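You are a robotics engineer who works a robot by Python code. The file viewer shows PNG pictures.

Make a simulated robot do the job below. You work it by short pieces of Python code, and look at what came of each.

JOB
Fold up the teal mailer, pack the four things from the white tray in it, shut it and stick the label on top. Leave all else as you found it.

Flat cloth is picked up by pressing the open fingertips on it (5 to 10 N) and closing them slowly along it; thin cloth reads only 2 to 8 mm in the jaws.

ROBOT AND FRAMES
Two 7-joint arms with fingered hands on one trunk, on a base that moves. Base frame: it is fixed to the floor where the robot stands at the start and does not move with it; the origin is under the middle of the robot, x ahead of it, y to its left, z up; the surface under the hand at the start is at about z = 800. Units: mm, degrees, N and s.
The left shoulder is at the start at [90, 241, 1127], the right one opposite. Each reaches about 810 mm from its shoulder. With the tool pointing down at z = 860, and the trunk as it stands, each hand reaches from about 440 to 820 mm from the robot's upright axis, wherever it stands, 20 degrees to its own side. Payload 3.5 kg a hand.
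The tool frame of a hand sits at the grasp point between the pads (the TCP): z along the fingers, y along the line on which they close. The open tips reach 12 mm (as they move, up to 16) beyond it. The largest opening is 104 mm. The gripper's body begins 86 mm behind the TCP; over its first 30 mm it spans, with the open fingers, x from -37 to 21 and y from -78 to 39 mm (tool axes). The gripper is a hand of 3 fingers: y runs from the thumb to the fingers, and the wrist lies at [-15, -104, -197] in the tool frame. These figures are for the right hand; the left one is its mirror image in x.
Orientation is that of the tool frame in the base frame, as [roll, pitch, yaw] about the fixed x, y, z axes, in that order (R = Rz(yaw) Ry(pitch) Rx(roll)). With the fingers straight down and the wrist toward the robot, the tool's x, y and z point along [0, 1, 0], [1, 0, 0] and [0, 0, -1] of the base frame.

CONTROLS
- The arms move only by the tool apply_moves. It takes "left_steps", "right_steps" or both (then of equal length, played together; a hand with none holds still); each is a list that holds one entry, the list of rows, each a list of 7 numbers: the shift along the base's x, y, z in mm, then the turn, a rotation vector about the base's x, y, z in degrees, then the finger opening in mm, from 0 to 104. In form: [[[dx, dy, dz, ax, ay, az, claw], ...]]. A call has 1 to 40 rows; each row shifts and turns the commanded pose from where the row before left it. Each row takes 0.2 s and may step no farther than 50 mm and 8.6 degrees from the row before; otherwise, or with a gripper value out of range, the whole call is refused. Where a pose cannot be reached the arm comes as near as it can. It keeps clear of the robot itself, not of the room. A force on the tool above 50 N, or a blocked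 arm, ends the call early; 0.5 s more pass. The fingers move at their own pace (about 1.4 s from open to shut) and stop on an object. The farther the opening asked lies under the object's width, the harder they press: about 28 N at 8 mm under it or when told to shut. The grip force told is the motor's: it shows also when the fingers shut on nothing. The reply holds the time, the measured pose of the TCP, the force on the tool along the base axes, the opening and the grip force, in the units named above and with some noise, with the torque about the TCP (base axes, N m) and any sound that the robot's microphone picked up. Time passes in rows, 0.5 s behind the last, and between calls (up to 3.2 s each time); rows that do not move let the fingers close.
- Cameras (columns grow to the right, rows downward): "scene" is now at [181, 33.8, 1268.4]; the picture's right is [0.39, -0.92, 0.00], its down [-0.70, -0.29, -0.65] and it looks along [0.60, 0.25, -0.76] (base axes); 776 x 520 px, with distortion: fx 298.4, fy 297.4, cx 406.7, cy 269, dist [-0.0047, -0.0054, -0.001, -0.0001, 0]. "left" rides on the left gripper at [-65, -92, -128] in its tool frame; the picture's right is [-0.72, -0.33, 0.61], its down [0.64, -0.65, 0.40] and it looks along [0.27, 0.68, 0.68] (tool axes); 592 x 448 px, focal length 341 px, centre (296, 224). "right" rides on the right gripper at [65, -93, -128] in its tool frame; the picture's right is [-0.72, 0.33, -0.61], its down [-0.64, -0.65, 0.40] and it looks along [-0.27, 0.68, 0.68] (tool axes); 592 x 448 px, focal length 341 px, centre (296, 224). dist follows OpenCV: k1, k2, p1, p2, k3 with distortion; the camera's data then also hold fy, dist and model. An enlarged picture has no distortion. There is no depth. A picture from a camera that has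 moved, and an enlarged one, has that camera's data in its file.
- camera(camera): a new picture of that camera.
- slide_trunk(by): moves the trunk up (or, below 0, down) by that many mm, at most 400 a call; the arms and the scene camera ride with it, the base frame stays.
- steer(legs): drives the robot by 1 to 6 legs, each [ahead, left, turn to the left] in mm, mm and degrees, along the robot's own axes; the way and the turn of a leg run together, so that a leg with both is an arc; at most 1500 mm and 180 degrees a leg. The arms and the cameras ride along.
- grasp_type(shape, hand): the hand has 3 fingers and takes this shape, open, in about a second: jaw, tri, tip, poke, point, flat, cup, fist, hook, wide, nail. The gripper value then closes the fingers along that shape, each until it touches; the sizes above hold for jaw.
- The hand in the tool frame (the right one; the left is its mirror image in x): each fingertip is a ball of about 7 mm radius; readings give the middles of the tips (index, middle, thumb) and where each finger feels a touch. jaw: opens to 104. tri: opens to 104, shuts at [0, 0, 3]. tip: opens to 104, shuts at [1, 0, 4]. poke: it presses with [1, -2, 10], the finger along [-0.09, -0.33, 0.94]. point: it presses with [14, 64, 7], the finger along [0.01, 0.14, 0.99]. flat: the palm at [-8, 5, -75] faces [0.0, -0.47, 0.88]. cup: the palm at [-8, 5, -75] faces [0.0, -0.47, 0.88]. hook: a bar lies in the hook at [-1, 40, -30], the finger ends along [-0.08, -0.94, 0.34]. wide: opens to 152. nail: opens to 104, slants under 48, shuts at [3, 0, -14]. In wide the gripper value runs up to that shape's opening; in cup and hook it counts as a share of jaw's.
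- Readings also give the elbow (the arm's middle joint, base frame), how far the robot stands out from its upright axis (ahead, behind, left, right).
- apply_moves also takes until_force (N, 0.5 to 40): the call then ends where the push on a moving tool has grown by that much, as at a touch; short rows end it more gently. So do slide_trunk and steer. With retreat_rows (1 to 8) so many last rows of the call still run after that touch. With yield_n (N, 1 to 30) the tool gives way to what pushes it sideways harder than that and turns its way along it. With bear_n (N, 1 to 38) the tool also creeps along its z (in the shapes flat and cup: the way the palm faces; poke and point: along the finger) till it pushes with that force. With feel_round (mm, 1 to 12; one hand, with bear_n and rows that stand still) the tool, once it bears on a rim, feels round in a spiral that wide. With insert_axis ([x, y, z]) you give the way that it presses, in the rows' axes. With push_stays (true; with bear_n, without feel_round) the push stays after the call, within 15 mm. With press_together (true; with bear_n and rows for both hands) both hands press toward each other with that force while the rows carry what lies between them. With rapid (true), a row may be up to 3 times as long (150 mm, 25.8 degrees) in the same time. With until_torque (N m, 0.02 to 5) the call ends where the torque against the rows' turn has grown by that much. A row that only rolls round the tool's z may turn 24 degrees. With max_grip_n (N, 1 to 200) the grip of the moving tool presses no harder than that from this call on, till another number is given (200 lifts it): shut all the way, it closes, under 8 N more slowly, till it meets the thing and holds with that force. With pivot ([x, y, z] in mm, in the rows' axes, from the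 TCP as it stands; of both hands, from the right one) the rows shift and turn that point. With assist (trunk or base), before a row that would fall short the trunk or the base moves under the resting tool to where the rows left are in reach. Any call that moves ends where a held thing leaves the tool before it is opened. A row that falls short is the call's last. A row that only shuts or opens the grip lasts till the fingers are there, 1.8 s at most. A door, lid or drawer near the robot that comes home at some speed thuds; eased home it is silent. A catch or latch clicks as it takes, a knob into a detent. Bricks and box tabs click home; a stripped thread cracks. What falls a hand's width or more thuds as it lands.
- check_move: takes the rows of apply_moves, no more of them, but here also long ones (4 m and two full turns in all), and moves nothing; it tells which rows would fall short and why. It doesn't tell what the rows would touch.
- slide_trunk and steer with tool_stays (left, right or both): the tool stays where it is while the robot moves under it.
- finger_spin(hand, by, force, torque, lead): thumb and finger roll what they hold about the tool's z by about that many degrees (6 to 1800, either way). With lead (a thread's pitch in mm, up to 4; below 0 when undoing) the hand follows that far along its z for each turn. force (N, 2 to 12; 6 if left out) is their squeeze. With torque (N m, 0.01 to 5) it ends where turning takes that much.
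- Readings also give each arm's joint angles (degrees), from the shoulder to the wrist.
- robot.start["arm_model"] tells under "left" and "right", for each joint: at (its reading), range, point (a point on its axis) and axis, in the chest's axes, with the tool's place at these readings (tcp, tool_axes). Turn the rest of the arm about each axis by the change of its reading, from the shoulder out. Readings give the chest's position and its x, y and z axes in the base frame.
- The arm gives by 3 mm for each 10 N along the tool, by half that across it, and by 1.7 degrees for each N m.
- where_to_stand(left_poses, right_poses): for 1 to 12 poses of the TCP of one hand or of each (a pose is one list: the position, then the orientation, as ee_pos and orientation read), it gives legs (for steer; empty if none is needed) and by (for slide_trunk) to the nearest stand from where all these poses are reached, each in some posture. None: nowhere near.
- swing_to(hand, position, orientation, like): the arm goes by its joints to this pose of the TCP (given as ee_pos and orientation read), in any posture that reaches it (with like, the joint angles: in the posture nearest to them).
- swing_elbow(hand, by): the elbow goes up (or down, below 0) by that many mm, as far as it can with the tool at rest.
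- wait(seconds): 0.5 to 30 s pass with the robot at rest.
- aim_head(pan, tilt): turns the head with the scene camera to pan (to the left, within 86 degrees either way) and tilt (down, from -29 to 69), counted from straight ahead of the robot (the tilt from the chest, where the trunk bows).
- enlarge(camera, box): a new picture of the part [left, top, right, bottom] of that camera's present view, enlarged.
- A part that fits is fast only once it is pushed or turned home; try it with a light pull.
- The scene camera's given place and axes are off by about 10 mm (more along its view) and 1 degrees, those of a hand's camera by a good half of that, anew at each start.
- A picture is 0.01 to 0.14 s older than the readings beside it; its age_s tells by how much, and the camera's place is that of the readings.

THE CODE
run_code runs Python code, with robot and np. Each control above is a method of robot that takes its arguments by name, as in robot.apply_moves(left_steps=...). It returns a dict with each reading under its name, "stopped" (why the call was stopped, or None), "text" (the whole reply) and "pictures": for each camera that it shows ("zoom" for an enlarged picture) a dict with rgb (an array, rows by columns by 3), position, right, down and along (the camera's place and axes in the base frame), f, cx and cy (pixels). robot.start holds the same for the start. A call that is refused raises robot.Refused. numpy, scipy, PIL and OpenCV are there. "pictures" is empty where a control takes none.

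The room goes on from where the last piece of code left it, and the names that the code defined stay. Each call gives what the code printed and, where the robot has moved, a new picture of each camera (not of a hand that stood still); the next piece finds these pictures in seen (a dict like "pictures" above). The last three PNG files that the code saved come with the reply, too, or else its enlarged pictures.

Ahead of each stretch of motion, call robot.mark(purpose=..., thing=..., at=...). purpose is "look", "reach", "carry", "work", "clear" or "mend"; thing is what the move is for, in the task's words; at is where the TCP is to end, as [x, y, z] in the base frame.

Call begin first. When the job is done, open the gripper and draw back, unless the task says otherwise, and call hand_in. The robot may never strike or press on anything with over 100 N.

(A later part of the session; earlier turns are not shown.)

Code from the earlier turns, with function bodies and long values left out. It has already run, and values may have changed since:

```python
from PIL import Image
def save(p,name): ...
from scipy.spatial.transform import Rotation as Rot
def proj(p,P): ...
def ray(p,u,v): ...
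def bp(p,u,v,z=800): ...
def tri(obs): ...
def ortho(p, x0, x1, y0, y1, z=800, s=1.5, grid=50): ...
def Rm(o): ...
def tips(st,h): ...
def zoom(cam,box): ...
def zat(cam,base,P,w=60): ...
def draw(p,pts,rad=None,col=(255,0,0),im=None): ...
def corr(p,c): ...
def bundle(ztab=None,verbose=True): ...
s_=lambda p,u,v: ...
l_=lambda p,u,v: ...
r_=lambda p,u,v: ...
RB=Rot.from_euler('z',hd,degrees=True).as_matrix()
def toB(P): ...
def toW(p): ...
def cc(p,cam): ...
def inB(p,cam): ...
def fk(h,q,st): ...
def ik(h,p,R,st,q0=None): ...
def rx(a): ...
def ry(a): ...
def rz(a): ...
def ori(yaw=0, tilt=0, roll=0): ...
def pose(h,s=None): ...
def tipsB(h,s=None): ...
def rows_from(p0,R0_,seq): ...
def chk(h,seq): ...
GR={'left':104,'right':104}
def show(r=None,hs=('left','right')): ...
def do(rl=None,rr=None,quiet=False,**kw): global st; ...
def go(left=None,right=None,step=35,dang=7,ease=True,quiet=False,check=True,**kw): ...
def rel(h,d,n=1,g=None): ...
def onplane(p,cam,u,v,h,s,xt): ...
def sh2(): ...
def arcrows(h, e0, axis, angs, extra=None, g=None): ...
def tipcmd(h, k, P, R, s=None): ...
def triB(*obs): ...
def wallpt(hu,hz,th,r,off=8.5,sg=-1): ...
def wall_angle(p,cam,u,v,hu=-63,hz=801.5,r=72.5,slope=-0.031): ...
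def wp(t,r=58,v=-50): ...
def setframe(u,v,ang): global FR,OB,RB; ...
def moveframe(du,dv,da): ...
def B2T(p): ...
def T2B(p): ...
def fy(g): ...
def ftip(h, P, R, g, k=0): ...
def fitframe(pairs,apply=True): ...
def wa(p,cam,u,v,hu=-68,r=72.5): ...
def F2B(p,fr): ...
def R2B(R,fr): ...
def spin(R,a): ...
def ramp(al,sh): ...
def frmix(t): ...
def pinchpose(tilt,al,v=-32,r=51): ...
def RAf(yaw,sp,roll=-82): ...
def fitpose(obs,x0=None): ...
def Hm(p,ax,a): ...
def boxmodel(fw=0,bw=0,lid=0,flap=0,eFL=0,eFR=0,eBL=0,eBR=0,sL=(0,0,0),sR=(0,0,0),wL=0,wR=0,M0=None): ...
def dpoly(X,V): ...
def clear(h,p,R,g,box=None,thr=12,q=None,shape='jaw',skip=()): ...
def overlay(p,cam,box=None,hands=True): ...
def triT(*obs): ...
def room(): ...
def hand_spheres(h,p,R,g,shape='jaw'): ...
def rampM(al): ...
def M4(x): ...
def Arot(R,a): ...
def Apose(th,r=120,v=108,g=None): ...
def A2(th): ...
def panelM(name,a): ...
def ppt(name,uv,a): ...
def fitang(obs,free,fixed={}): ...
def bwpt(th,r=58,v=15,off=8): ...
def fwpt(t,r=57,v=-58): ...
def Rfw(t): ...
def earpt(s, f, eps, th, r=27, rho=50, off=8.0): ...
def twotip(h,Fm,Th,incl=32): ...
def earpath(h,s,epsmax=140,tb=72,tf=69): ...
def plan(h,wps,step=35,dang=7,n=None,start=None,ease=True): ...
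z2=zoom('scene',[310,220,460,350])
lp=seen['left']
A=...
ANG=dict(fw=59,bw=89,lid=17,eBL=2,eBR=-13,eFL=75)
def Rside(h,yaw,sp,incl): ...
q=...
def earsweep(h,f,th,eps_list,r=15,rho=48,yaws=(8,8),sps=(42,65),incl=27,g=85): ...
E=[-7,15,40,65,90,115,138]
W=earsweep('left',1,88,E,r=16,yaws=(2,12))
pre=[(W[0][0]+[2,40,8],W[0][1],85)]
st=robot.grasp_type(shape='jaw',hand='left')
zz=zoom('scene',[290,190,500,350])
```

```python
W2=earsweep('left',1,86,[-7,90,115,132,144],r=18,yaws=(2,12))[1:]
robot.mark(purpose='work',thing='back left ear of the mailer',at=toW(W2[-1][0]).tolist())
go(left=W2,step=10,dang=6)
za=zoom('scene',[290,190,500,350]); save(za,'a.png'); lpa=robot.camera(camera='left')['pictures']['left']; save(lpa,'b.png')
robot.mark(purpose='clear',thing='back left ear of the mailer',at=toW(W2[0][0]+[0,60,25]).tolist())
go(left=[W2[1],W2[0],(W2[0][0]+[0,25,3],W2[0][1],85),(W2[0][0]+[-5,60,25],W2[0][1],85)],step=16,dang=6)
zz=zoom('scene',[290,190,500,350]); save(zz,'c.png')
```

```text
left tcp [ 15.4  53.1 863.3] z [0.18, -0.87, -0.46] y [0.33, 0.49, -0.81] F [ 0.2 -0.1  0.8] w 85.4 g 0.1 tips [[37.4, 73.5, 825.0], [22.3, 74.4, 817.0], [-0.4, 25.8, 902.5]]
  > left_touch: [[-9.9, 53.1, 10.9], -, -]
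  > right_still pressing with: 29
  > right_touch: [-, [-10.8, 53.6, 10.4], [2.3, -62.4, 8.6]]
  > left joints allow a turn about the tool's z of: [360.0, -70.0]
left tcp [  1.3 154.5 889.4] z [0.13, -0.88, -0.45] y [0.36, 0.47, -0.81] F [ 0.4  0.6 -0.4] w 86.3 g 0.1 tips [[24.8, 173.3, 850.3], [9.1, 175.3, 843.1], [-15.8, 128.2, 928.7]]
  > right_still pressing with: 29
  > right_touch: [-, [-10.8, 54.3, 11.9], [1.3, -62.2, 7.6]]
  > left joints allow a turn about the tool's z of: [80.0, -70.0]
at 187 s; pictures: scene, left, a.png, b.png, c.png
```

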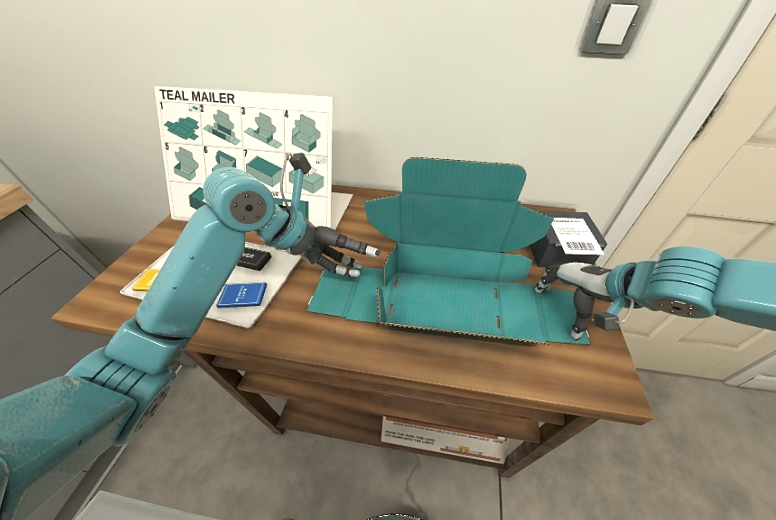

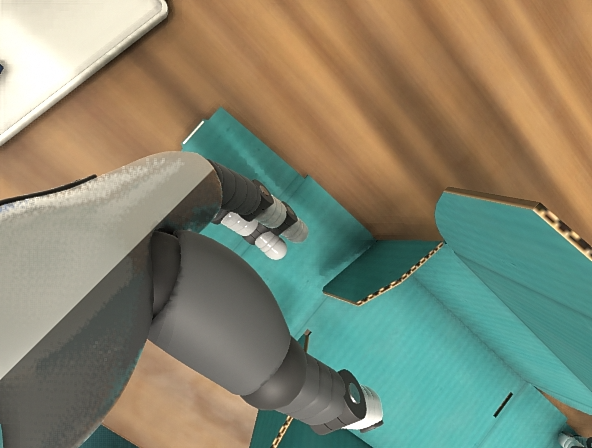

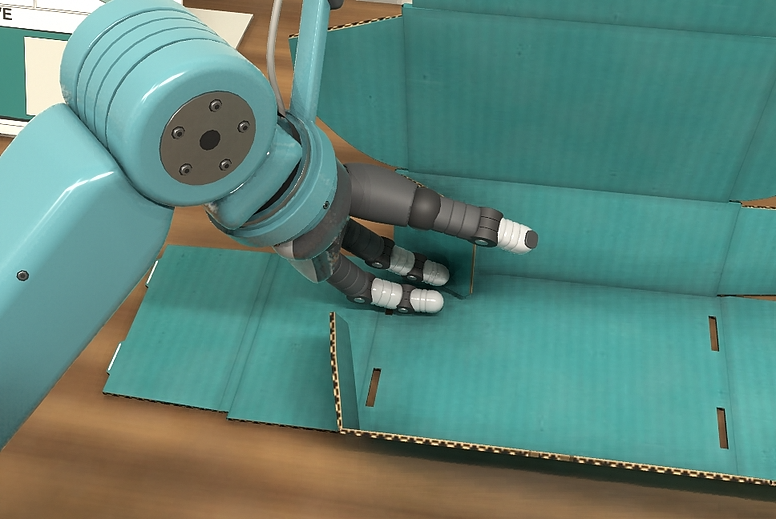

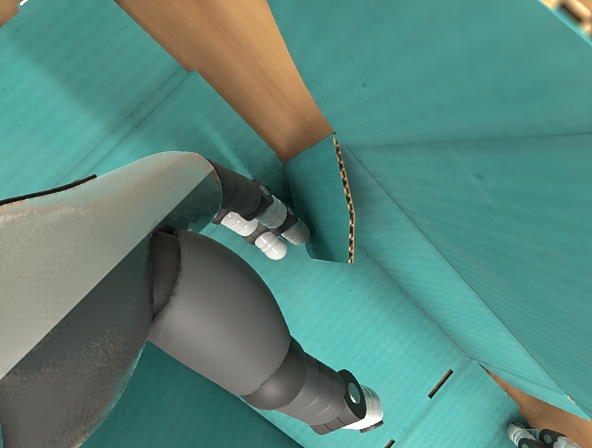

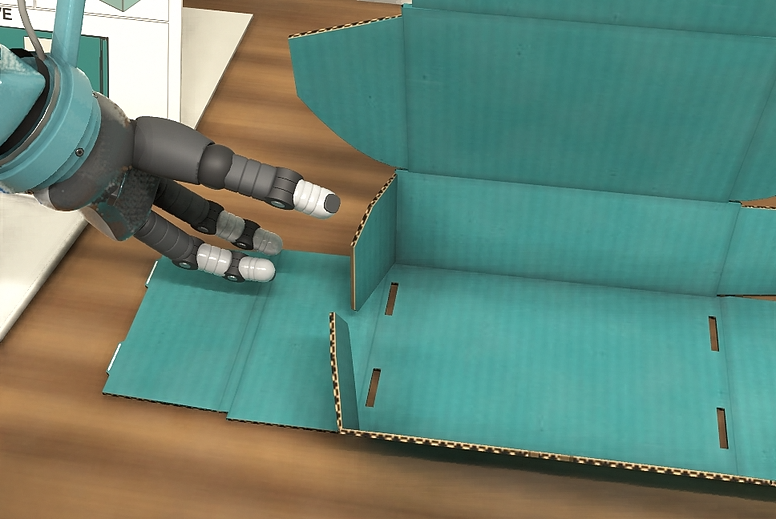

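```python
lp=seen['left']
A=fitang([('eBL',(121,167.5),l_(lp,358,304)),('eBL',(121,167.5),s_(zz,352,248)),('back',(141.5,98.3),s_(zz,408,170)),('back',(141.5,-98.3),s_(zz,730,202)),('base',(68.5,106),s_(zz,394,264)),('base',(-48.5,102.3),s_(zz,371,406)),('base',(48.5,-102.3),s_(zz,713,317)),('base',(-48.5,-102.3),s_(zz,723,448)),('base',(-60.7,259.5),s_(zz,104,393)),('front',(-140,106),s_(zz,342,431)),('eFL',(-121,167.5),s_(zz,332,313)),('wingL',(239,162),s_(zz,289,38))],{'fw':60,'bw':82,'lid':15,'eBL':78,'eFL':75,'du':0,'dv':0,'yaw':0})
moveframe(A['du'],A['dv'],A['yaw']); ANG.update({k:A[k] for k in ('fw','bw','lid','eBL','eFL')})
def fwpinch(th,v,r=52,tilt=None):
    t=np.radians(th); R=ori(0,90-th if tilt is None else tilt); return np.array([-68-r*np.cos(t),v,801+r*np.sin(t)])-3.0*R[:,2],R
p,R=fwpinch(61,55,tilt=20); pl,Rl=pose('left')
seq=[(pl+[-35,15,45],RAf(5,35,-58),70),([-95,110,935],ori(-8,10,-20),50),(p+[-14,0,40],R,42),(p,R,42)]
for a_,b_,g in seq: print(a_,clear('left',a_,b_,g,boxmodel(**ANG),10))
robot.mark(purpose='reach',thing='front wall of the mailer',at=toW(p).tolist())
go(left=seq,step=28,dang=8)
```

```text
{'fw': 58.5, 'bw': 81.1, 'lid': 14.3, 'eBL': 73.6, 'eFL': 74.8, 'du': -1.0, 'dv': -0.4, 'yaw': -0.0} res [2.5 1.5 0.6 0.1 2.  0.6 0.2 1.7 0.5 0.9 1.1 0.2]
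frame [-38.1 -15.9   1.9]
[-32.7 169.9 934.4] {}
[-95, 110, 935] {}
[-108.2   55.   889.3] {}
[-94.2  55.  849.3] {}
Traceback (most recent call last):
  File "code88", line 11, in <module>
    go(left=seq,step=28,dang=8)
    ~~^^^^^^^^^^^^^^^^^^^^^^^^^
  File "code17", line 46, in go
    if 'every row is in reach' not in t: raise RuntimeError(t)
                                         ^^^^^^^^^^^^^^^^^^^^^
RuntimeError: left hand would fall short: row 14 (row 14: joint 4 at its end (1 is at the shoulder); short by 7.0 mm and 3.0 degrees; another posture of the arm reaches the last pose; with assist the robot looks for a place from which the rows are in reach)
left fingertips at the last pose, as now bent (base frame): [[525.0, 269.0, 863.0], [529.0, 286.0, 864.0], [434.0, 291.0, 831.0]]
at 187 s; pictures: scene
```

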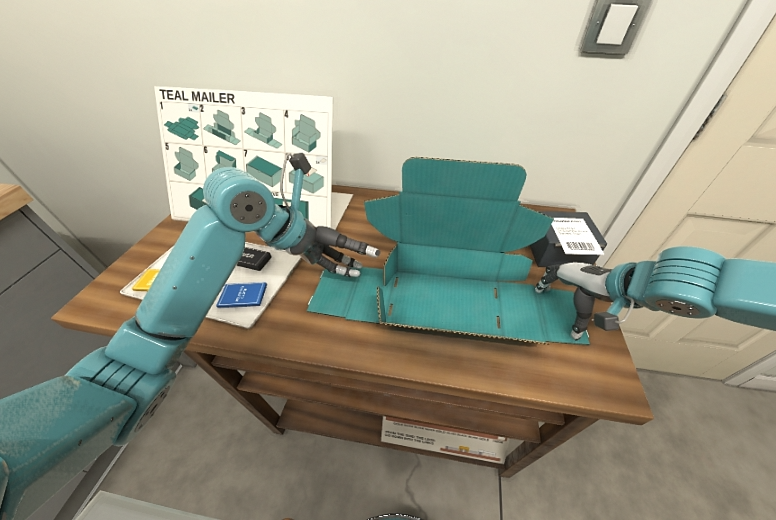

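```python
p,R=fwpinch(62,48,tilt=10)
seq=[(pl+[-30,15,45],RAf(5,35,-58),70),([-80,110,935],ori(-8,6,-20),52),(p+[-8,0,40],R,46),(p,R,46)]
for a_,b_,g in seq: print(a_,clear('left',a_,b_,g,boxmodel(**ANG),10))
go(left=seq,step=28,dang=8)
p2,R2=fwpinch(86,48)
robot.mark(purpose='work',thing='front wall of the mailer (hold it upright)',at=toW(p2).tolist())
DG=12
go(left=[fwpinch(74,48,tilt=8)+(16,),(p2,R2,0)],step=8,max_grip_n=22,quiet=True); DG=16
do(rl=rel('left',[0,0,0],3),quiet=True)
do(rl=rel('left',[0,0,0],4),bear_n=10,push_stays=True); sh2()
zz=zoom('scene',[290,150,620,380]); Image.fromarray(overlay(zz,'scene',boxmodel(**{**ANG,'fw':86}),False)).save('a.png')
```

```text
[-27.7 169.9 934.4] {}
[-80, 110, 935] {}
[-100.9   48.   889.9] {}
[-92.9  48.  849.9] {}
left tcp [-96.   47.7 850.5] z [0.18, 0.0, -0.98] y [0.98, 0.01, 0.18] F [ 0.2 -1.  -0.7] w 45.9 g 0.2 tips [[-65.8, 41.7, 852.2], [-65.7, 59.3, 850.9], [-126.0, 47.4, 842.8]]
  > right_still pressing with: 29
  > right_touch: [-, [-11.1, 54.9, 10.6], [1.6, -63.0, 7.9]]
  > left joints allow a turn about the tool's z of: [270.0, -10.0]
left tcp [-69.2  48.3 855.8] z [0.07, -0.0, -1.0] y [1.0, -0.0, 0.07] F [-1.9 -0.7 10.4] w 3.6 g 21.8 tips [[-68.7, 45.7, 853.9], [-68.1, 58.2, 853.5], [-80.2, 48.2, 853.9]]
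  > left_mean force: [-1.07, 0.21, 7.81]
  > left_still pressing with: 10
  > left_touch: [[-2.7, -3.1, 2.0], [10.4, -3.0, 2.5], [-0.1, -5.9, 1.0]]
  > right_mean force: [1.67, -0.29, 27.86]
  > right_still pressing with: 29
  > right_touch: [-, [-10.7, 53.9, 11.5], [2.0, -61.6, 8.2]]
  > left joints allow a turn about the tool's z of: [250.0, -80.0]
tipsT [[6.1, 51.1, 3.9], [-11.6, 53.0, 3.0], [-0.7, -56.2, 2.2]] [[-2.6, 0.4, 1.9], [9.9, 1.0, 2.4], [-0.2, -11.1, 1.1]]
at 195 s; pictures: scene, left, a.png
```

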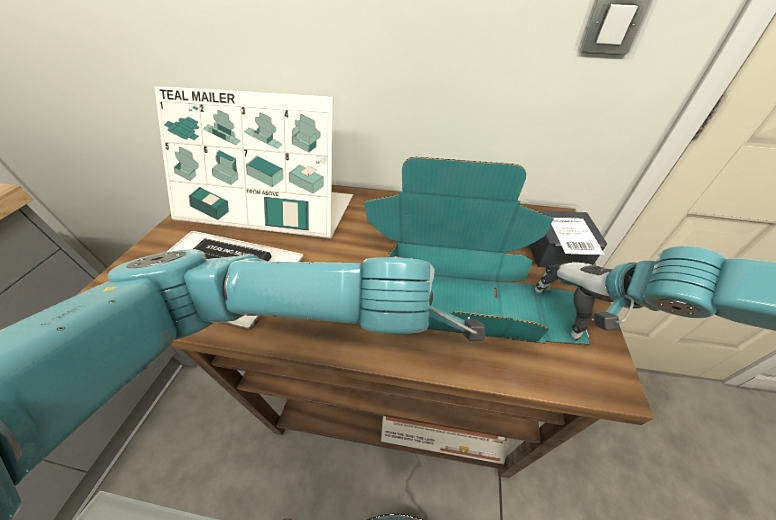

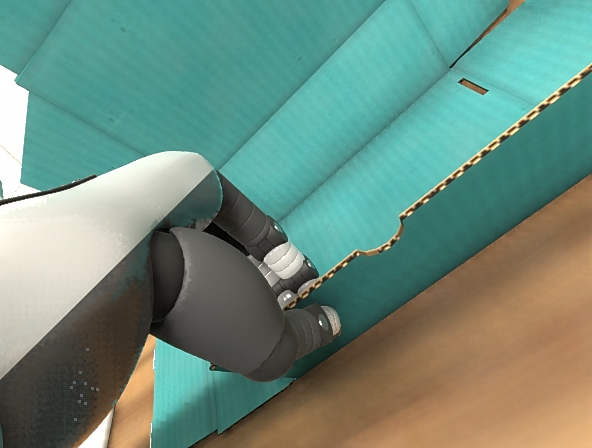

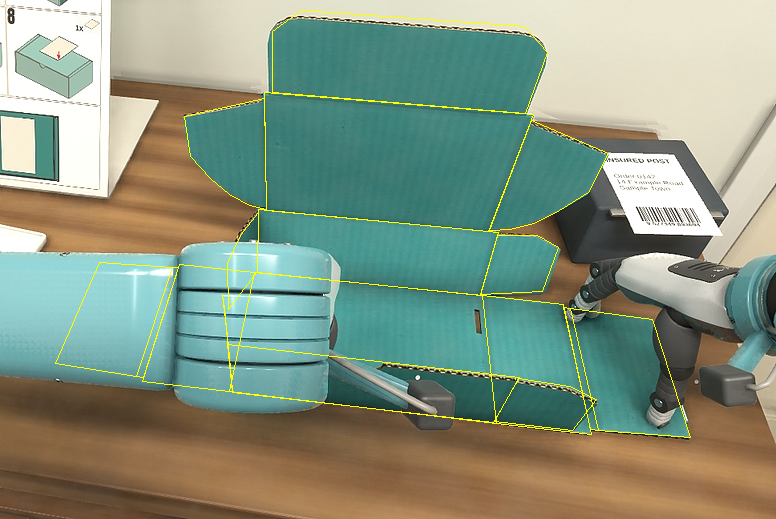

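```python
ANG['fw']=85
Eb=[-23,10,40,65,90,115,132,146]
Wb=earsweep('right',1,81,Eb,r=17,yaws=(16,12),sps=(48,65))
pr,Rr_=pose('right')
pre=[(pr+[-5,0,50],ori(22,0),88),(Wb[0][0]+[-30,-45,35],Rside('right',25,25,40),85),(Wb[0][0]+[0,-32,5],Wb[0][1],85)]
q=None
for e,(p,R,g) in zip([-13]*3+Eb,pre+Wb):
    q,er=ik('right',p,R,st,q); print(e,p,q,round(er,1),clear('right',p,R,g,boxmodel(**{**ANG,'eBR':max(e,-13)}),10,q))
print(chk('right',pre+Wb))
Ef=[-8,15,40,65,90,115,132,146]
Wf=earsweep('right',-1,85,Ef,r=18,yaws=(0,-8),sps=(70,70))
for e,(p,R,g) in zip(Ef,Wf):
    q,er=ik('right',p,R,st,q); print(e,p,q,round(er,1),clear('right',p,R,g,boxmodel(**{**ANG,'eBR':75,'eFR':max(e,0)}),10,q))
print(st['right_joint angles'])
```

```text
-13 [  -3.  -212.9  863.3] [ 113.3   57.7 -118.2  113.1   61.5  -41.5   46.7] 0.0 {}
-13 [  45.3 -167.1  884.1] [ 90.9  57.6 -95.5 114.2  40.8 -49.8 139.2] 0.0 {}
-13 [  75.3 -154.1  854.1] [ 85.7  52.2 -91.5  95.8  70.4 -37.4 126.2] 0.0 {'table:mid0': 6, 'prL:idx1': 9, 'prF:idx1': 9, 'label:idx3': 3, 'eBR:mid0': 8}
-23 [  75.3 -122.1  849.1] [ 84.8  48.2 -91.2  96.3  64.4 -38.9 133.1] 0.0 {'table:mid0': 1, 'label:palm0': 10, 'eBR:idx2': 2, 'eBR:mid1': -3}
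10 [  56.8 -133.   857. ] [ 86.4  50.9 -90.5  99.1  72.2 -44.5 134.8] 0.0 {'table:mid1': 6, 'eBR:idx1': 7, 'eBR:mid1': -1, 'sideR:mid1': 3, 'stripR:mid1': 7, 'innerR:mid1': 9}
40 [  37.  -129.4  863.8] [ 87.8  51.8 -89.9 101.7  77.7 -49.6 138.6] 0.0 {'eBR:mid0': 0, 'sideR:mid1': 8}
65 [  18.5 -114.5  866.7] [ 87.8  52.2 -90.2 106.6  74.4 -50.4 143.4] 0.0 {'eBR:idx0': 7, 'eBR:mid0': 0}
90 [  9.1 -92.3 868.2] [ 87.9  50.2 -90.3 108.9  71.5 -51.5 147.8] 0.0 {'eBR:idx0': 1, 'eBR:mid0': 0}
115 [  8.7 -74.  868.2] [ 88.   47.5 -90.4 108.5  70.3 -52.1 149.8] 0.0 {'eBR:idx0': 0, 'eBR:mid0': 6}
132 [ 12.3 -61.9 867.6] [ 88.   45.2 -90.4 107.1  70.1 -52.4 150.2] 0.0 {'eBR:idx0': 0, 'eBR:mid0': 10}
146 [ 17.9 -52.5 866.7] [ 88.1  43.1 -90.4 105.2  70.2 -52.5 150.1] 0.0 {'eBR:idx0': 0}
every row is in reach
right fingertips at the last pose, as now bent (base frame): [[588.0, 132.0, 809.0], [572.0, 133.0, 801.0], [556.0, 188.0, 895.0]]
-8 [-106.6 -132.7  861.2] [ 85.8  67.9 -92.3 126.1  80.2 -50.5 133. ] 0.0 {'table:mid1': 7, 'eFR:idx1': 5}
15 [ -87.8 -138.1  862.8] [ 86.5  66.3 -91.6 121.3  84.5 -51.1 127.6] 0.0 {'table:mid1': 9, 'eFR:idx0': 0}
40 [ -65.9 -134.5  864.8] [ 87.2  62.7 -90.7 115.6  88.1 -52.3 123.1] 0.0 {'eFR:idx0': 0, 'sideR:mid1': 8}
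65 [ -47.6 -120.5  866.4] [ 87.9  58.1 -90.2 110.9  89.8 -53.4 121.2] 0.0 {'eFR:idx0': 0}
90 [-38.  -98.8 867.3] [ 88.4  53.6 -90.2 108.2  89.8 -54.  121.6] 0.0 {'eFR:idx0': 0, 'eFR:mid0': 4}
115 [-39.  -77.3 867.3] [ 88.6  50.4 -90.4 107.7  88.7 -54.2 123.4] 0.0 {'eFR:idx0': 3, 'eFR:mid0': 0}
132 [-43.3 -65.9 866.9] [ 88.6  49.  -90.6 108.2  87.9 -54.2 124.5] 0.0 {'eFR:idx0': 7, 'eFR:mid0': 0}
146 [-49.  -57.2 866.4] [ 88.6  48.2 -90.9 109.3  86.7 -54.1 126.3] 0.0 {'eFR:mid0': 0}
[105.6, 56.0, -119.3, 108.9, 52.0, -34.3, 51.0]
at 195 s; pictures: scene
```

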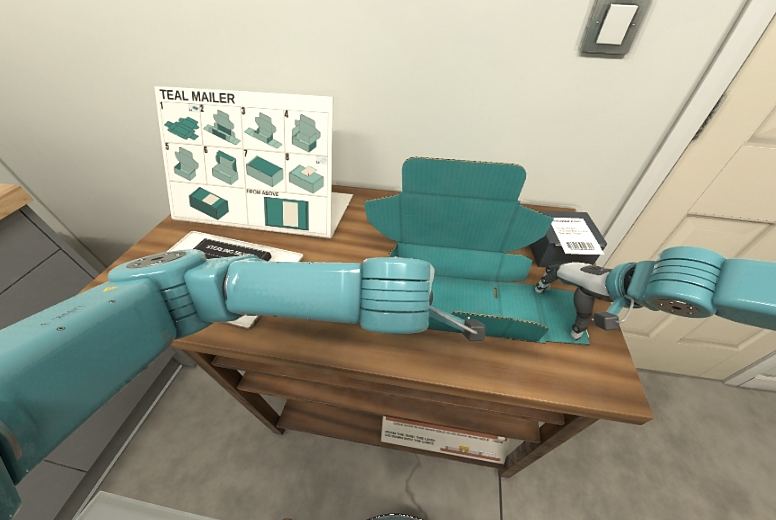

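```python
def dense(h,wps,box,thr=5,start=None,shape='jaw',skip=(),**kw):
    p,R=pose(h) if start is None else start; rows=plan(h,wps,step=6,dang=3,start=(p,R),ease=False); worst={}
    for r_1 in rows:
        p=p+np.array(r_1[:3])@RB; R=Rot.from_rotvec(np.radians(np.array(r_1[3:6])@RB)).as_matrix()@R
        for k,v in clear(h,p,R,r_1[6],box,thr,shape=shape,skip=skip).items():
            kk=k.split(':')[0]+':'+k.split(':')[1][:3]
            if kk not in worst or v<worst[kk][0]: worst[kk]=(v,p.round().tolist())
    return worst
Wb=earsweep('right',1,81,Eb,r=19,yaws=(18,12),sps=(48,65))
R_=Wb[0][1]
pre=[(pr+[-5,0,50],ori(22,0),88),(Wb[0][0]+[-45,-40,35],Rside('right',25,28,38),85),(Wb[0][0]+[-12,-29,8],Rside('right',22,48,28),85),(Wb[0][0]+[2,-18,3],Rside('right',20,48,27),85)]
print(dense('right',pre+Wb[:1],boxmodel(**ANG),9))
robot.mark(purpose='reach',thing='back right ear of the mailer',at=toW(Wb[0][0]).tolist())
go(right=pre[:3],step=22,dang=8)
za=zoom('scene',[450,180,630,330]); Image.fromarray(overlay(za,'scene',boxmodel(**ANG),False)).save('a.png')
```

```text
{'innerR:mid': (9, [1.0, -213.0, 821.0]), 'innerR:thu': (7, [1.0, -213.0, 821.0]), 'eBR:idx': (1, [76.0, -121.0, 851.0]), 'eBR:mid': (-4, [76.0, -121.0, 851.0]), 'table:mid': (3, [76.0, -121.0, 851.0]), 'label:idx': (5, [78.0, -139.0, 854.0])}
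right tcp [  59.1 -152.9  846.1] z [0.33, 0.82, -0.46] y [0.5, -0.57, -0.65] F [-0.1 -1.5  5.6] w 82.7 g 0.1 tips [[90.1, -178.0, 815.1], [75.7, -176.8, 807.1], [34.3, -121.3, 877.4]]
  > left_still pressing with: 10
  > left_touch: [[-3.0, -3.0, 1.6], [11.4, -3.2, 1.7], [0.8, -6.1, 1.9]]
  > right_touch: [-, [-14.2, 52.7, 6.3], -]
  > right joints allow a turn about the tool's z of: [120.0, -160.0]
at 199 s; pictures: scene, right, a.png
```

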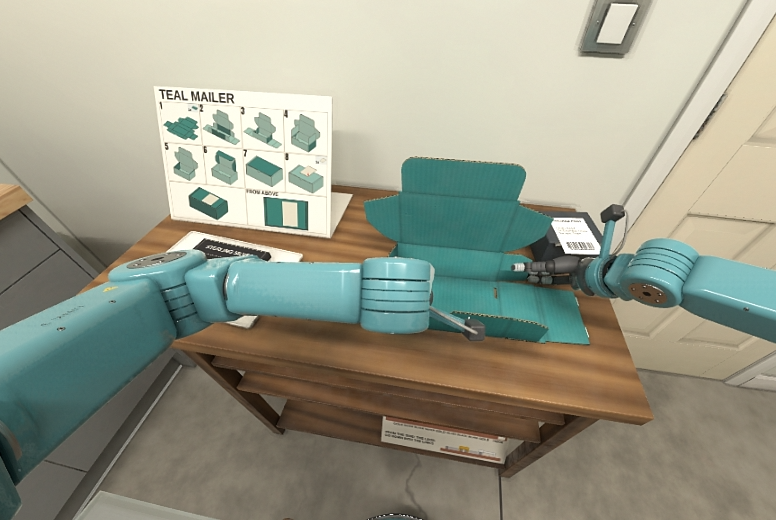

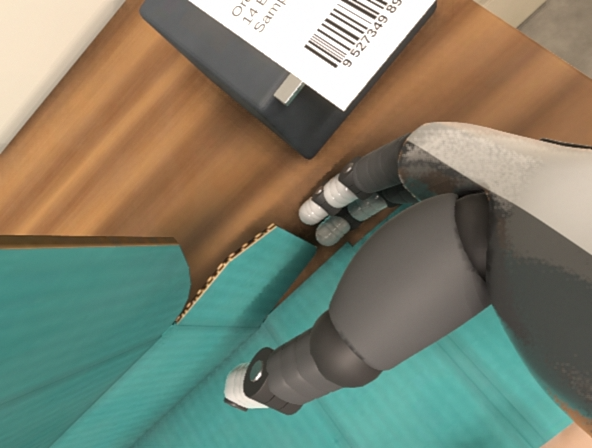

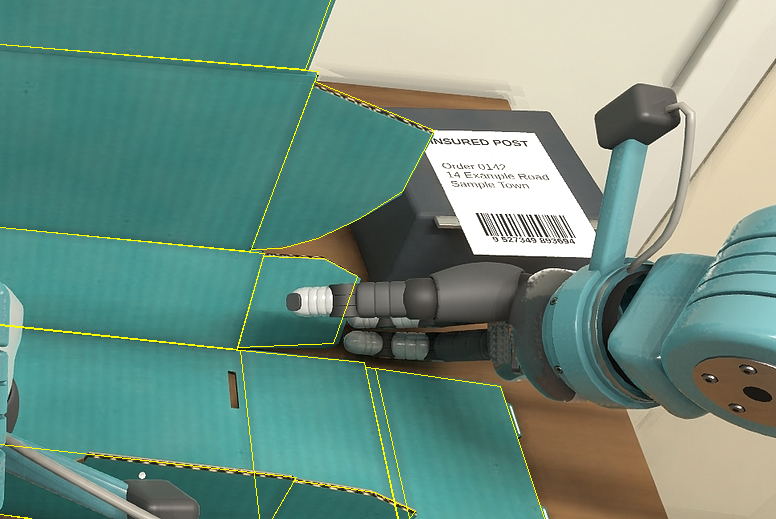

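```python
import inspect
show()
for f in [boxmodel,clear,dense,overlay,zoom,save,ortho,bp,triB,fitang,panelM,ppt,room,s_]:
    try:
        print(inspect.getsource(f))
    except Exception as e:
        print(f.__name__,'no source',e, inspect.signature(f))
print(ANG)
print('pre',[(np.round(p,1),g) for p,R,g in pre])
print('Wb',[(np.round(p,1),g) for p,R,g in Wb],Eb)
print('Wf',[(np.round(p,1),g) for p,R,g in Wf],Ef)
P0={c:robot.camera(camera=c)['pictures'][c] for c in ('scene','left','right')}
for c in P0: save(P0[c],c+'_now.png') if 'save' in globals() else None
```

```text
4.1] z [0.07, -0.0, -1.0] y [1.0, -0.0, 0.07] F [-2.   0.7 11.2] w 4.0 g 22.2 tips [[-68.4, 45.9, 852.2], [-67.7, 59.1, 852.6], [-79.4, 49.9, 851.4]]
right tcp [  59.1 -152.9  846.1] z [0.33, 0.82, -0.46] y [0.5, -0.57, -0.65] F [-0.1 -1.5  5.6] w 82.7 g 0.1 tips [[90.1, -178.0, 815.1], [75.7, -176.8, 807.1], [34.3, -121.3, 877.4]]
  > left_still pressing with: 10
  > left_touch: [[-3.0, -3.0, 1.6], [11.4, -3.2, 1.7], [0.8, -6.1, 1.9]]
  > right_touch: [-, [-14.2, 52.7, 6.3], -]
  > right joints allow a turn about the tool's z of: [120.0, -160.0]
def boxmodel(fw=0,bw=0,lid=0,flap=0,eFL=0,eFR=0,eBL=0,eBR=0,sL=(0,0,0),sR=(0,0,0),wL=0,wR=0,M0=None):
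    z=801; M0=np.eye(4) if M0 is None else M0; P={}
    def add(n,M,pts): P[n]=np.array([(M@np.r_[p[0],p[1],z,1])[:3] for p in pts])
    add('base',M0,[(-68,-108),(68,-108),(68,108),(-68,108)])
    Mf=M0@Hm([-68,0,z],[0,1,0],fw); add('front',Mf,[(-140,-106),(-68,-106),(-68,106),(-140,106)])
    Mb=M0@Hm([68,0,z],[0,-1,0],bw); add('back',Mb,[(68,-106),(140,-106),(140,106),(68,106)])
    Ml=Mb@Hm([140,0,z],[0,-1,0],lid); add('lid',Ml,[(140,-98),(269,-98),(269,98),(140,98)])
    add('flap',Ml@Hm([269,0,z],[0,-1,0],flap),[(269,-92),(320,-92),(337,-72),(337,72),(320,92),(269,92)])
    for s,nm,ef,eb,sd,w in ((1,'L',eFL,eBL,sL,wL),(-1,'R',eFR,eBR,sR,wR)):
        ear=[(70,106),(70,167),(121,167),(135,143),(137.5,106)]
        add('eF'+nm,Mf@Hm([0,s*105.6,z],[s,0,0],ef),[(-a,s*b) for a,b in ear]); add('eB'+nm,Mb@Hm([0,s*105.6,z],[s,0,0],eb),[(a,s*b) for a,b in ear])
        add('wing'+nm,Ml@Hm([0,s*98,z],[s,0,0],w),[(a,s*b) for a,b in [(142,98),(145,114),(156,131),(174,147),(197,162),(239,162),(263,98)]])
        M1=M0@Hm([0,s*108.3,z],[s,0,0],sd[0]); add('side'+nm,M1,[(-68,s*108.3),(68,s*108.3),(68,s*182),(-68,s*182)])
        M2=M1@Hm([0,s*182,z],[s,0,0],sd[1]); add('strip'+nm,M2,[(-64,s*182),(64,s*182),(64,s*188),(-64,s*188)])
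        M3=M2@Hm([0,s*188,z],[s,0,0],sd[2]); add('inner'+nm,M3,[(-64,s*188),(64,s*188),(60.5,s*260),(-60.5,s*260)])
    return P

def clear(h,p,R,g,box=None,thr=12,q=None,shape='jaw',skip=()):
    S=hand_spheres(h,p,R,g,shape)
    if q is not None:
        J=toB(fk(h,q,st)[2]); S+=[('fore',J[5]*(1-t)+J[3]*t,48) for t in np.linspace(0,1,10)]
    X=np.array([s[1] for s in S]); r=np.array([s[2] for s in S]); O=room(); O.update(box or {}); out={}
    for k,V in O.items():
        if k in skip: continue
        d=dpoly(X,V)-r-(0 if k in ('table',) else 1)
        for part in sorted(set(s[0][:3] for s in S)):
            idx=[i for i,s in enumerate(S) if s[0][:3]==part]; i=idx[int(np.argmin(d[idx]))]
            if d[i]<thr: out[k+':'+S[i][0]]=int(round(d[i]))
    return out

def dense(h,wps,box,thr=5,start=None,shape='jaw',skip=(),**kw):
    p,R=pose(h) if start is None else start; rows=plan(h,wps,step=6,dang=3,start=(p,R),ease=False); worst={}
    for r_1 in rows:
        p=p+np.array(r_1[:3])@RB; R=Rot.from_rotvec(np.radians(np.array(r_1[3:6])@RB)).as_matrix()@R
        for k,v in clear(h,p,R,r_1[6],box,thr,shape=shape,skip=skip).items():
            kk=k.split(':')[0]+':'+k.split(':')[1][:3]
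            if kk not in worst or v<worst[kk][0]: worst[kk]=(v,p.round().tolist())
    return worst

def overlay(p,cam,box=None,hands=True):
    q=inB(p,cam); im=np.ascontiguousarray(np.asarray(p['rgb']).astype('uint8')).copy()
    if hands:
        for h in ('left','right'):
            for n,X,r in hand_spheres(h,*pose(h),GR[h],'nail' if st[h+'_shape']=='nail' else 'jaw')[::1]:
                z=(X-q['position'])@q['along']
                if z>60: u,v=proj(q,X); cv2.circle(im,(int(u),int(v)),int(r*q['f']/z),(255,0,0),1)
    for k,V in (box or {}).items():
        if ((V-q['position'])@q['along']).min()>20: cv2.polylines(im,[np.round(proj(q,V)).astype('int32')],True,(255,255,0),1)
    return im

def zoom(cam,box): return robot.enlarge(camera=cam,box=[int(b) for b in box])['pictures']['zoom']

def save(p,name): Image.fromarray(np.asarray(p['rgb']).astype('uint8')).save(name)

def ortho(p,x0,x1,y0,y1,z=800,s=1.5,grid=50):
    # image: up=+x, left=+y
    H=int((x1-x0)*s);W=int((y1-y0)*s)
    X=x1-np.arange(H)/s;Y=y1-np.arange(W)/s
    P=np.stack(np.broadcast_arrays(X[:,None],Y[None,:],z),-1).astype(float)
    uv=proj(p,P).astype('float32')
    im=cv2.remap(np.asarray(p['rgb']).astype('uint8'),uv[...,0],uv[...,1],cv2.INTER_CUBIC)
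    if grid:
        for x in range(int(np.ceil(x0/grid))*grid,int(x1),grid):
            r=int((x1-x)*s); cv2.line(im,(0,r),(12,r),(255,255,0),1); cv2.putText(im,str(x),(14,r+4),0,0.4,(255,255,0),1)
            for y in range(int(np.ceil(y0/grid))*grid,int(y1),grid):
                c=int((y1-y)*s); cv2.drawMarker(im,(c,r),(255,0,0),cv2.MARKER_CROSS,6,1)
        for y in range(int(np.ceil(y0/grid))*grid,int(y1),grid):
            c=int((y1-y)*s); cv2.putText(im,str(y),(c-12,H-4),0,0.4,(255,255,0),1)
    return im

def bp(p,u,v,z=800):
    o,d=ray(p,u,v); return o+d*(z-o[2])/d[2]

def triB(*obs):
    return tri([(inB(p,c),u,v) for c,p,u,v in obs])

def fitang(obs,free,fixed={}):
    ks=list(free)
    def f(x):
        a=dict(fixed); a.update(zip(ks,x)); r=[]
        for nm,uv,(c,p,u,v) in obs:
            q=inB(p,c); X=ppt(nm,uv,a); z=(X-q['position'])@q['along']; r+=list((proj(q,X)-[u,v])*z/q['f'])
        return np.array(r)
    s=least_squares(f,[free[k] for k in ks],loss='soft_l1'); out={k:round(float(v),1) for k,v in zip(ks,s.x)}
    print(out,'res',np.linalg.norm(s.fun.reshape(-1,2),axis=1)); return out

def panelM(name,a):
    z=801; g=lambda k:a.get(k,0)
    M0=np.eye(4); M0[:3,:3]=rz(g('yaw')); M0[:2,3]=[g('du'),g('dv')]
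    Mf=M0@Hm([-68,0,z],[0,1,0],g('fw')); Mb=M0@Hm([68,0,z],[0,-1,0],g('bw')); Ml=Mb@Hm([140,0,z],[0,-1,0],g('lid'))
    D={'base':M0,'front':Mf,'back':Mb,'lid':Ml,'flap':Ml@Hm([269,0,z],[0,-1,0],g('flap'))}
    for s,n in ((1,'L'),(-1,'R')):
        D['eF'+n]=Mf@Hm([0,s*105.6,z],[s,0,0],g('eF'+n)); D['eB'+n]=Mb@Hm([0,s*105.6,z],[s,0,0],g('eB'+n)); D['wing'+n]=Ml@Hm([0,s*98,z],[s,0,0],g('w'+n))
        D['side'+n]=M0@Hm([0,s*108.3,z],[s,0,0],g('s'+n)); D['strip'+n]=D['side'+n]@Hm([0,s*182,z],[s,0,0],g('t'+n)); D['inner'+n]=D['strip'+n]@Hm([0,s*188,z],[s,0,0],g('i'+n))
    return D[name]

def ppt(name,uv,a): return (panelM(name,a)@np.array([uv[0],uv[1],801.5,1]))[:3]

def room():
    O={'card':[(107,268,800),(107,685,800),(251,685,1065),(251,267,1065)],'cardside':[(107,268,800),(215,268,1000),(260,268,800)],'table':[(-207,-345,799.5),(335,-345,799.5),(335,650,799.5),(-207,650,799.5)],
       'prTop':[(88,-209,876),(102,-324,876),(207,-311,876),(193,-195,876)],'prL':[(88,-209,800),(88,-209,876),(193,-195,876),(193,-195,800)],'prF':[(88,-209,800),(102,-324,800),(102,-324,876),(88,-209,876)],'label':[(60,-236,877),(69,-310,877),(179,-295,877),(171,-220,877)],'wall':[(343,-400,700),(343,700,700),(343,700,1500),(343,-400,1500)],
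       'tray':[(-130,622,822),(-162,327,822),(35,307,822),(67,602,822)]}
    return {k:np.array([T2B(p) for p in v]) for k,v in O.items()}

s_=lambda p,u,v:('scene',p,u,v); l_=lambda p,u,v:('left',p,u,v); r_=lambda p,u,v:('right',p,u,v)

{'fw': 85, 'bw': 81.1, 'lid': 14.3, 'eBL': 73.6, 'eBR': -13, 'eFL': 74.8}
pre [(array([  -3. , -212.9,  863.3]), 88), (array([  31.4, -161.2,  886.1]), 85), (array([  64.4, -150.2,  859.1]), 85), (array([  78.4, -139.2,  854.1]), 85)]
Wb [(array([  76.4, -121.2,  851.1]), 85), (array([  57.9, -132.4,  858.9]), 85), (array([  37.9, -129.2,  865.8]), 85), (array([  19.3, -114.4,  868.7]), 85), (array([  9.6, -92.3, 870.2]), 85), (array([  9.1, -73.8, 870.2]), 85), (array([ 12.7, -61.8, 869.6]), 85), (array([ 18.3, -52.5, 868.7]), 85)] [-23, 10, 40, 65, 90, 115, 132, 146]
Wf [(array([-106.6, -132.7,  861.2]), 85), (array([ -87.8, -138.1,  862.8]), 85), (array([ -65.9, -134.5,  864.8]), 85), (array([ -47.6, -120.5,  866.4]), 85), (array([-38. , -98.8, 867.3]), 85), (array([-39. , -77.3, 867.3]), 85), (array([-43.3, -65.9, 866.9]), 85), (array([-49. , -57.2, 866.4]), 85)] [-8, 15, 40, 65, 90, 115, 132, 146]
at 199 s; pictures: scene_now.png, left_now.png, right_now.png
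```

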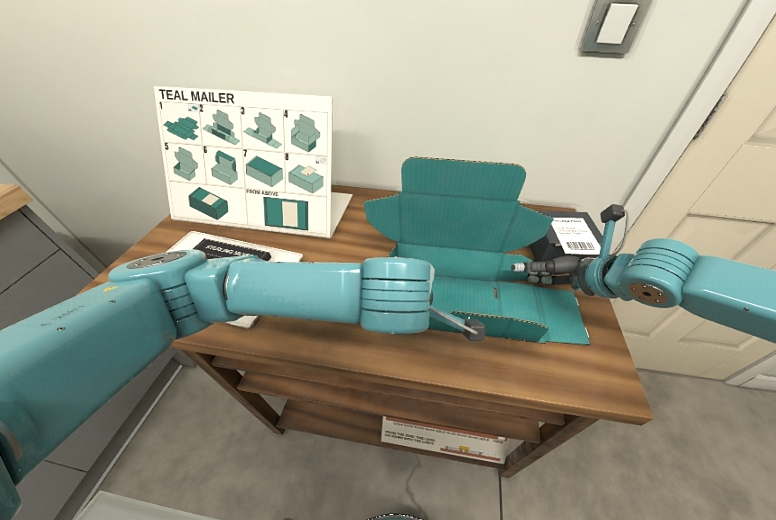

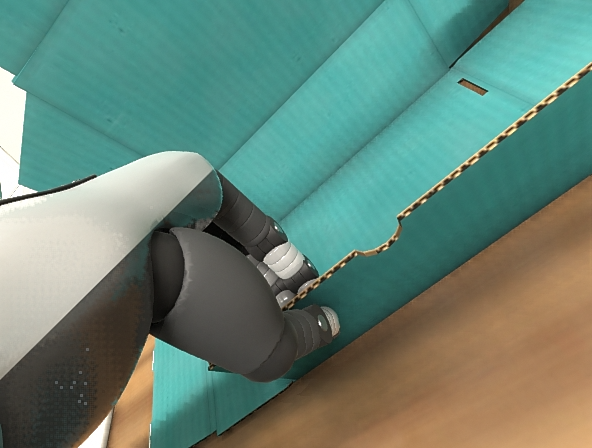

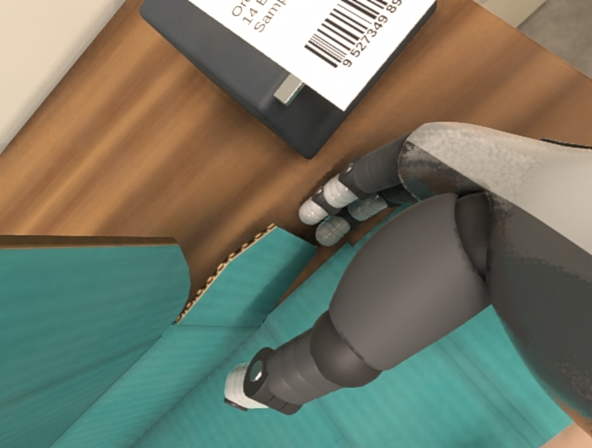

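```python
box=boxmodel(fw=85,bw=81,lid=14,eFL=75,eBL=74,eBR=-13)
Image.fromarray(overlay(P0['right'],'right',{**box,**{k:v for k,v in room().items() if k in('label','prTop','prF')}})).save('ov.png')
print(dense('right',pre[2:]+Wb[:1],box,thr=8))
for w in pre[2:]+Wb[:2]:
    p,R,g=w
    print(p.round(), [(p+R@np.array(t)).round().tolist() for t in ([6,fy(g),3.5],[-11,fy(g),4])], clear('right',p,R,g,box,10))
print(box['eBR'].round(), room()['label'].round())
```

```text
{'table:mid': (3, [76.0, -121.0, 851.0]), 'eBR:idx': (1, [76.0, -121.0, 851.0]), 'eBR:mid': (-4, [76.0, -121.0, 851.0]), 'sideR:mid': (6, [61.0, -152.0, 854.0]), 'innerR:mid': (8, [61.0, -152.0, 854.0]), 'label:idx': (5, [78.0, -138.0, 854.0])}
[  64. -150.  859.] [[95.0, -176.0, 828.0], [81.0, -176.0, 818.0]] {'eBR:idx0': 5, 'eBR:mid0': 3}
[  78. -139.  854.] [[110.0, -163.0, 823.0], [96.0, -163.0, 813.0]] {'table:mid0': 6, 'label:idx3': 5, 'eBR:mid0': 3}
[  76. -121.  851.] [[109.0, -144.0, 820.0], [95.0, -145.0, 810.0]] {'table:mid0': 3, 'eBR:idx2': 1, 'eBR:mid1': -4}
[  58. -132.  859.] [[84.0, -156.0, 823.0], [70.0, -155.0, 815.0]] {'table:mid1': 8, 'eBR:idx0': -7, 'eBR:mid0': 4, 'sideR:mid1': 5, 'stripR:mid1': 9}
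[[  68. -106.  803.]
 [  82. -165.  801.]
 [  90. -165.  851.]
 [  87. -142.  866.]
 [  79. -106.  870.]] [[  91. -223.  877.]
 [  97. -297.  877.]
 [ 208. -286.  877.]
 [ 202. -211.  877.]]
at 199 s; pictures: ov.png
```

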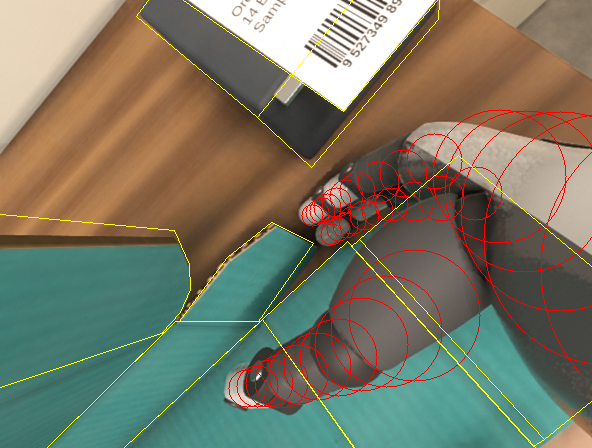

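```python
up=np.array([0,0,2.5])
W=[(p+up,R,g) for p,R,g in [(pre[2][0]+np.array([2,-1,-2]),pre[2][1],85)]+pre[3:]+Wb[:4]]
robot.mark(purpose="work",thing="back right ear of the teal mailer",at=[float(x) for x in toW(W[-1][0])])
go(right=W,step=16,dang=6,until_force=12)
```

```text
right tcp [  19.  -114.6  868.8] z [0.23, 0.86, -0.45] y [0.29, -0.51, -0.81] F [-0.1 -0.  -0.3] w 83.7 g 0.1 tips [[40.2, -136.7, 828.8], [24.2, -135.1, 822.9], [4.0, -85.9, 908.3]]
  > left_still pressing with: 10
  > left_touch: [[-6.0, -3.3, 2.8], [12.1, -3.3, 2.5], [1.3, -6.5, 0.8]]
  > right_touch: [-, [-14.2, 45.8, 9.4], -]
  > right joints allow a turn about the tool's z of: [110.0, -360.0]
at 204 s; pictures: scene, right
```

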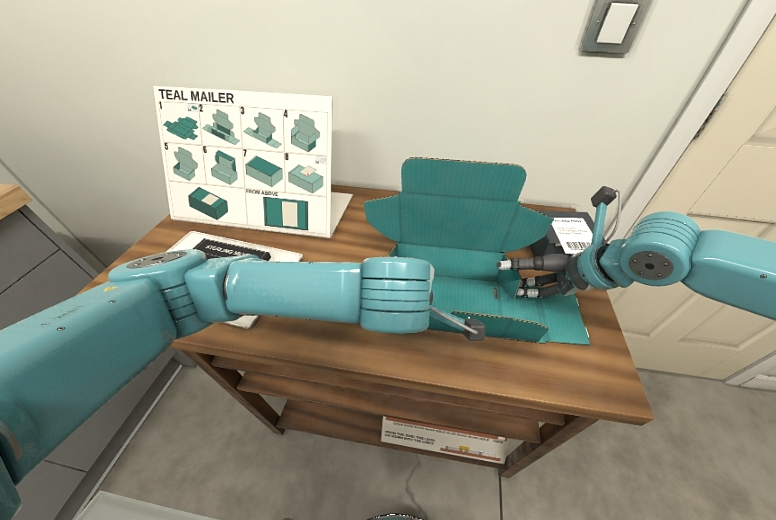

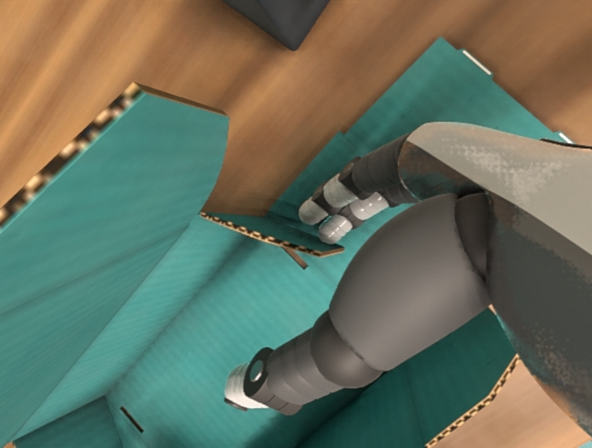

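```python
def hh(h,p,R,g,shape='jaw',other=None):
    o='left' if h=='right' else 'right'
    A=hand_spheres(h,p,R,g,shape); Bs=hand_spheres(o,*(pose(o) if other is None else other[:2]),GR[o] if other is None else other[2],'jaw')
    XA=np.array([s[1] for s in A]);XB=np.array([s[1] for s in Bs]); d=np.linalg.norm(XA[:,None]-XB[None],axis=2)-np.array([s[2] for s in A])[:,None]-np.array([s[2] for s in Bs])[None]
    i,j=np.unravel_index(d.argmin(),d.shape); return round(d.min()),A[i][0],Bs[j][0]
box=boxmodel(fw=85,bw=81,lid=14,eFL=75,eBL=74,eBR=80)
Rf0=Wf[0][1]
ret=[Wb[5],Wb[4],(ftip('right',(25,-150,830),Wb[3][1],85,3),Wb[3][1],85),(ftip('right',(-35,-186,834),Rf0,85,3),Rf0,85),(ftip('right',(-75,-190,826),Rf0,85,3),Rf0,85),(ftip('right',(-96,-176,822),Rf0,85,3),Rf0,85),Wf[0]]
print(dense('right',ret[2:],box,thr=9,start=ret[1][:2]))
for w in Wb[4:]+ret+Wf[1:]:
    p,R,g=w
    print(p.round(), [(p+R@np.array(t)).round().tolist() for t in ([6,fy(g),3.5],[-11,fy(g),4],[0,-fy(g),3])], hh('right',p,R,g))
print(robot.check_move(right_steps=[plan('right',Wb[4:]+ret+Wf[1:],step=40,dang=8,ease=False)])['text'])
```

```text
{'eBR:idx': (0, [10.0, -99.0, 871.0]), 'eBR:mid': (-3, [10.0, -99.0, 871.0]), 'table:mid': (7, [-107.0, -133.0, 861.0]), 'eFR:idx': (5, [-107.0, -133.0, 861.0])}
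[ 10. -92. 870.] [[31.0, -114.0, 831.0], [16.0, -113.0, 824.0], [-5.0, -65.0, 909.0]] (96, 'thumb0', 'idx3')
[  9. -74. 870.] [[31.0, -96.0, 831.0], [16.0, -95.0, 824.0], [-6.0, -47.0, 909.0]] (78, 'thumb0', 'idx3')
[ 13. -62. 870.] [[35.0, -83.0, 830.0], [19.0, -83.0, 823.0], [-3.0, -35.0, 908.0]] (69, 'thumb0', 'idx2')
[ 18. -53. 869.] [[41.0, -74.0, 829.0], [25.0, -73.0, 822.0], [2.0, -26.0, 908.0]] (63, 'thumb0', 'idx2')
[  9. -74. 870.] [[31.0, -96.0, 831.0], [16.0, -95.0, 824.0], [-6.0, -47.0, 909.0]] (78, 'thumb0', 'idx3')
[ 10. -92. 870.] [[31.0, -114.0, 831.0], [16.0, -113.0, 824.0], [-5.0, -65.0, 909.0]] (96, 'thumb0', 'idx3')
[  11. -128.  873.] [[33.0, -151.0, 833.0], [17.0, -149.0, 827.0], [-3.0, -100.0, 912.0]] (130, 'thumb0', 'idx3')
[ -50. -168.  878.] [[-27.0, -185.0, 837.0], [-43.0, -187.0, 831.0], [-67.0, -144.0, 919.0]] (151, 'thumb0', 'cam0')
[ -90. -172.  870.] [[-67.0, -189.0, 829.0], [-83.0, -191.0, 823.0], [-107.0, -148.0, 911.0]] (136, 'thumb0', 'cam0')
[-111. -158.  866.] [[-88.0, -175.0, 825.0], [-104.0, -177.0, 819.0], [-128.0, -134.0, 907.0]] (119, 'thumb0', 'cam0')
[-107. -133.  861.] [[-84.0, -150.0, 820.0], [-100.0, -152.0, 814.0], [-124.0, -109.0, 901.0]] (104, 'thumb0', 'cam0')
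[ -88. -138.  863.] [[-65.0, -155.0, 821.0], [-81.0, -157.0, 816.0], [-105.0, -114.0, 903.0]] (115, 'thumb0', 'cam0')
[ -66. -135.  865.] [[-43.0, -151.0, 823.0], [-58.0, -154.0, 818.0], [-84.0, -111.0, 905.0]] (124, 'thumb0', 'cam0')
[ -48. -120.  866.] [[-24.0, -136.0, 825.0], [-40.0, -139.0, 820.0], [-66.0, -98.0, 907.0]] (125, 'thumb0', 'idx3')
[-38. -99. 867.] [[-14.0, -114.0, 826.0], [-30.0, -117.0, 820.0], [-57.0, -76.0, 908.0]] (103, 'thumb0', 'idx3')
[-39. -77. 867.] [[-14.0, -92.0, 826.0], [-30.0, -96.0, 820.0], [-59.0, -56.0, 908.0]] (82, 'thumb0', 'idx3')
[-43. -66. 867.] [[-19.0, -80.0, 825.0], [-34.0, -84.0, 820.0], [-63.0, -44.0, 907.0]] (72, 'thumb0', 'idx3')
[-49. -57. 866.] [[-24.0, -71.0, 825.0], [-40.0, -75.0, 820.0], [-69.0, -36.0, 907.0]] (66, 'thumb0', 'idx3')
every row is in reach
right fingertips at the last pose, as now bent (base frame): [[530.0, 148.0, 823.0], [514.0, 147.0, 819.0], [491.0, 190.0, 907.0]]
at 204 s; pictures: scene
```

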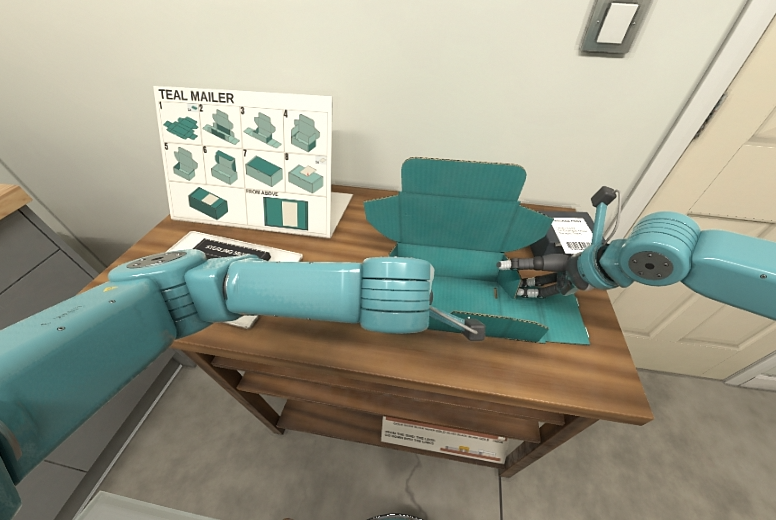

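```python
up=np.array([0,0,1.0])
go(right=[(p+up,R,g) for p,R,g in Wb[4:]],step=18,dang=6,until_force=12)
if not st['stopped']:
    robot.mark(purpose="reach",thing="front right ear of the teal mailer",at=[float(x) for x in toW(ret[5][0])])
    go(right=[(p+up,R,g) for p,R,g in ret[:6]],step=32,dang=7)
```

```text
right tcp [ 18.1 -50.9 868.6] z [0.19, 0.88, -0.45] y [0.33, -0.48, -0.81] F [-0.5 -0.6  0.5] w 85.0 g 0.1 tips [[40.5, -70.3, 828.6], [24.7, -70.7, 822.6], [1.3, -23.4, 908.2]]
  > left_still pressing with: 10
  > left_touch: [[-4.1, -4.1, 3.1], [11.6, -5.0, 2.8], [1.3, -7.4, 0.8]]
  > right_touch: [[10.5, 53.5, 11.3], -, -]
  > right joints allow a turn about the tool's z of: [110.0, -360.0]
right tcp [-110.9 -157.2  866.7] z [-0.01, 0.89, -0.46] y [0.34, -0.43, -0.84] F [0.5 0.2 0.4] w 83.7 g 0.2 tips [[-88.3, -173.9, 824.9], [-103.3, -176.4, 820.3], [-129.2, -132.7, 907.5]]
  > left_still pressing with: 10
  > left_touch: [[-4.6, -4.4, 3.4], [11.6, -5.1, 3.2], [0.5, -6.5, 0.8]]
  > right joints allow a turn about the tool's z of: [110.0, -360.0]
at 211 s; pictures: scene, right
```

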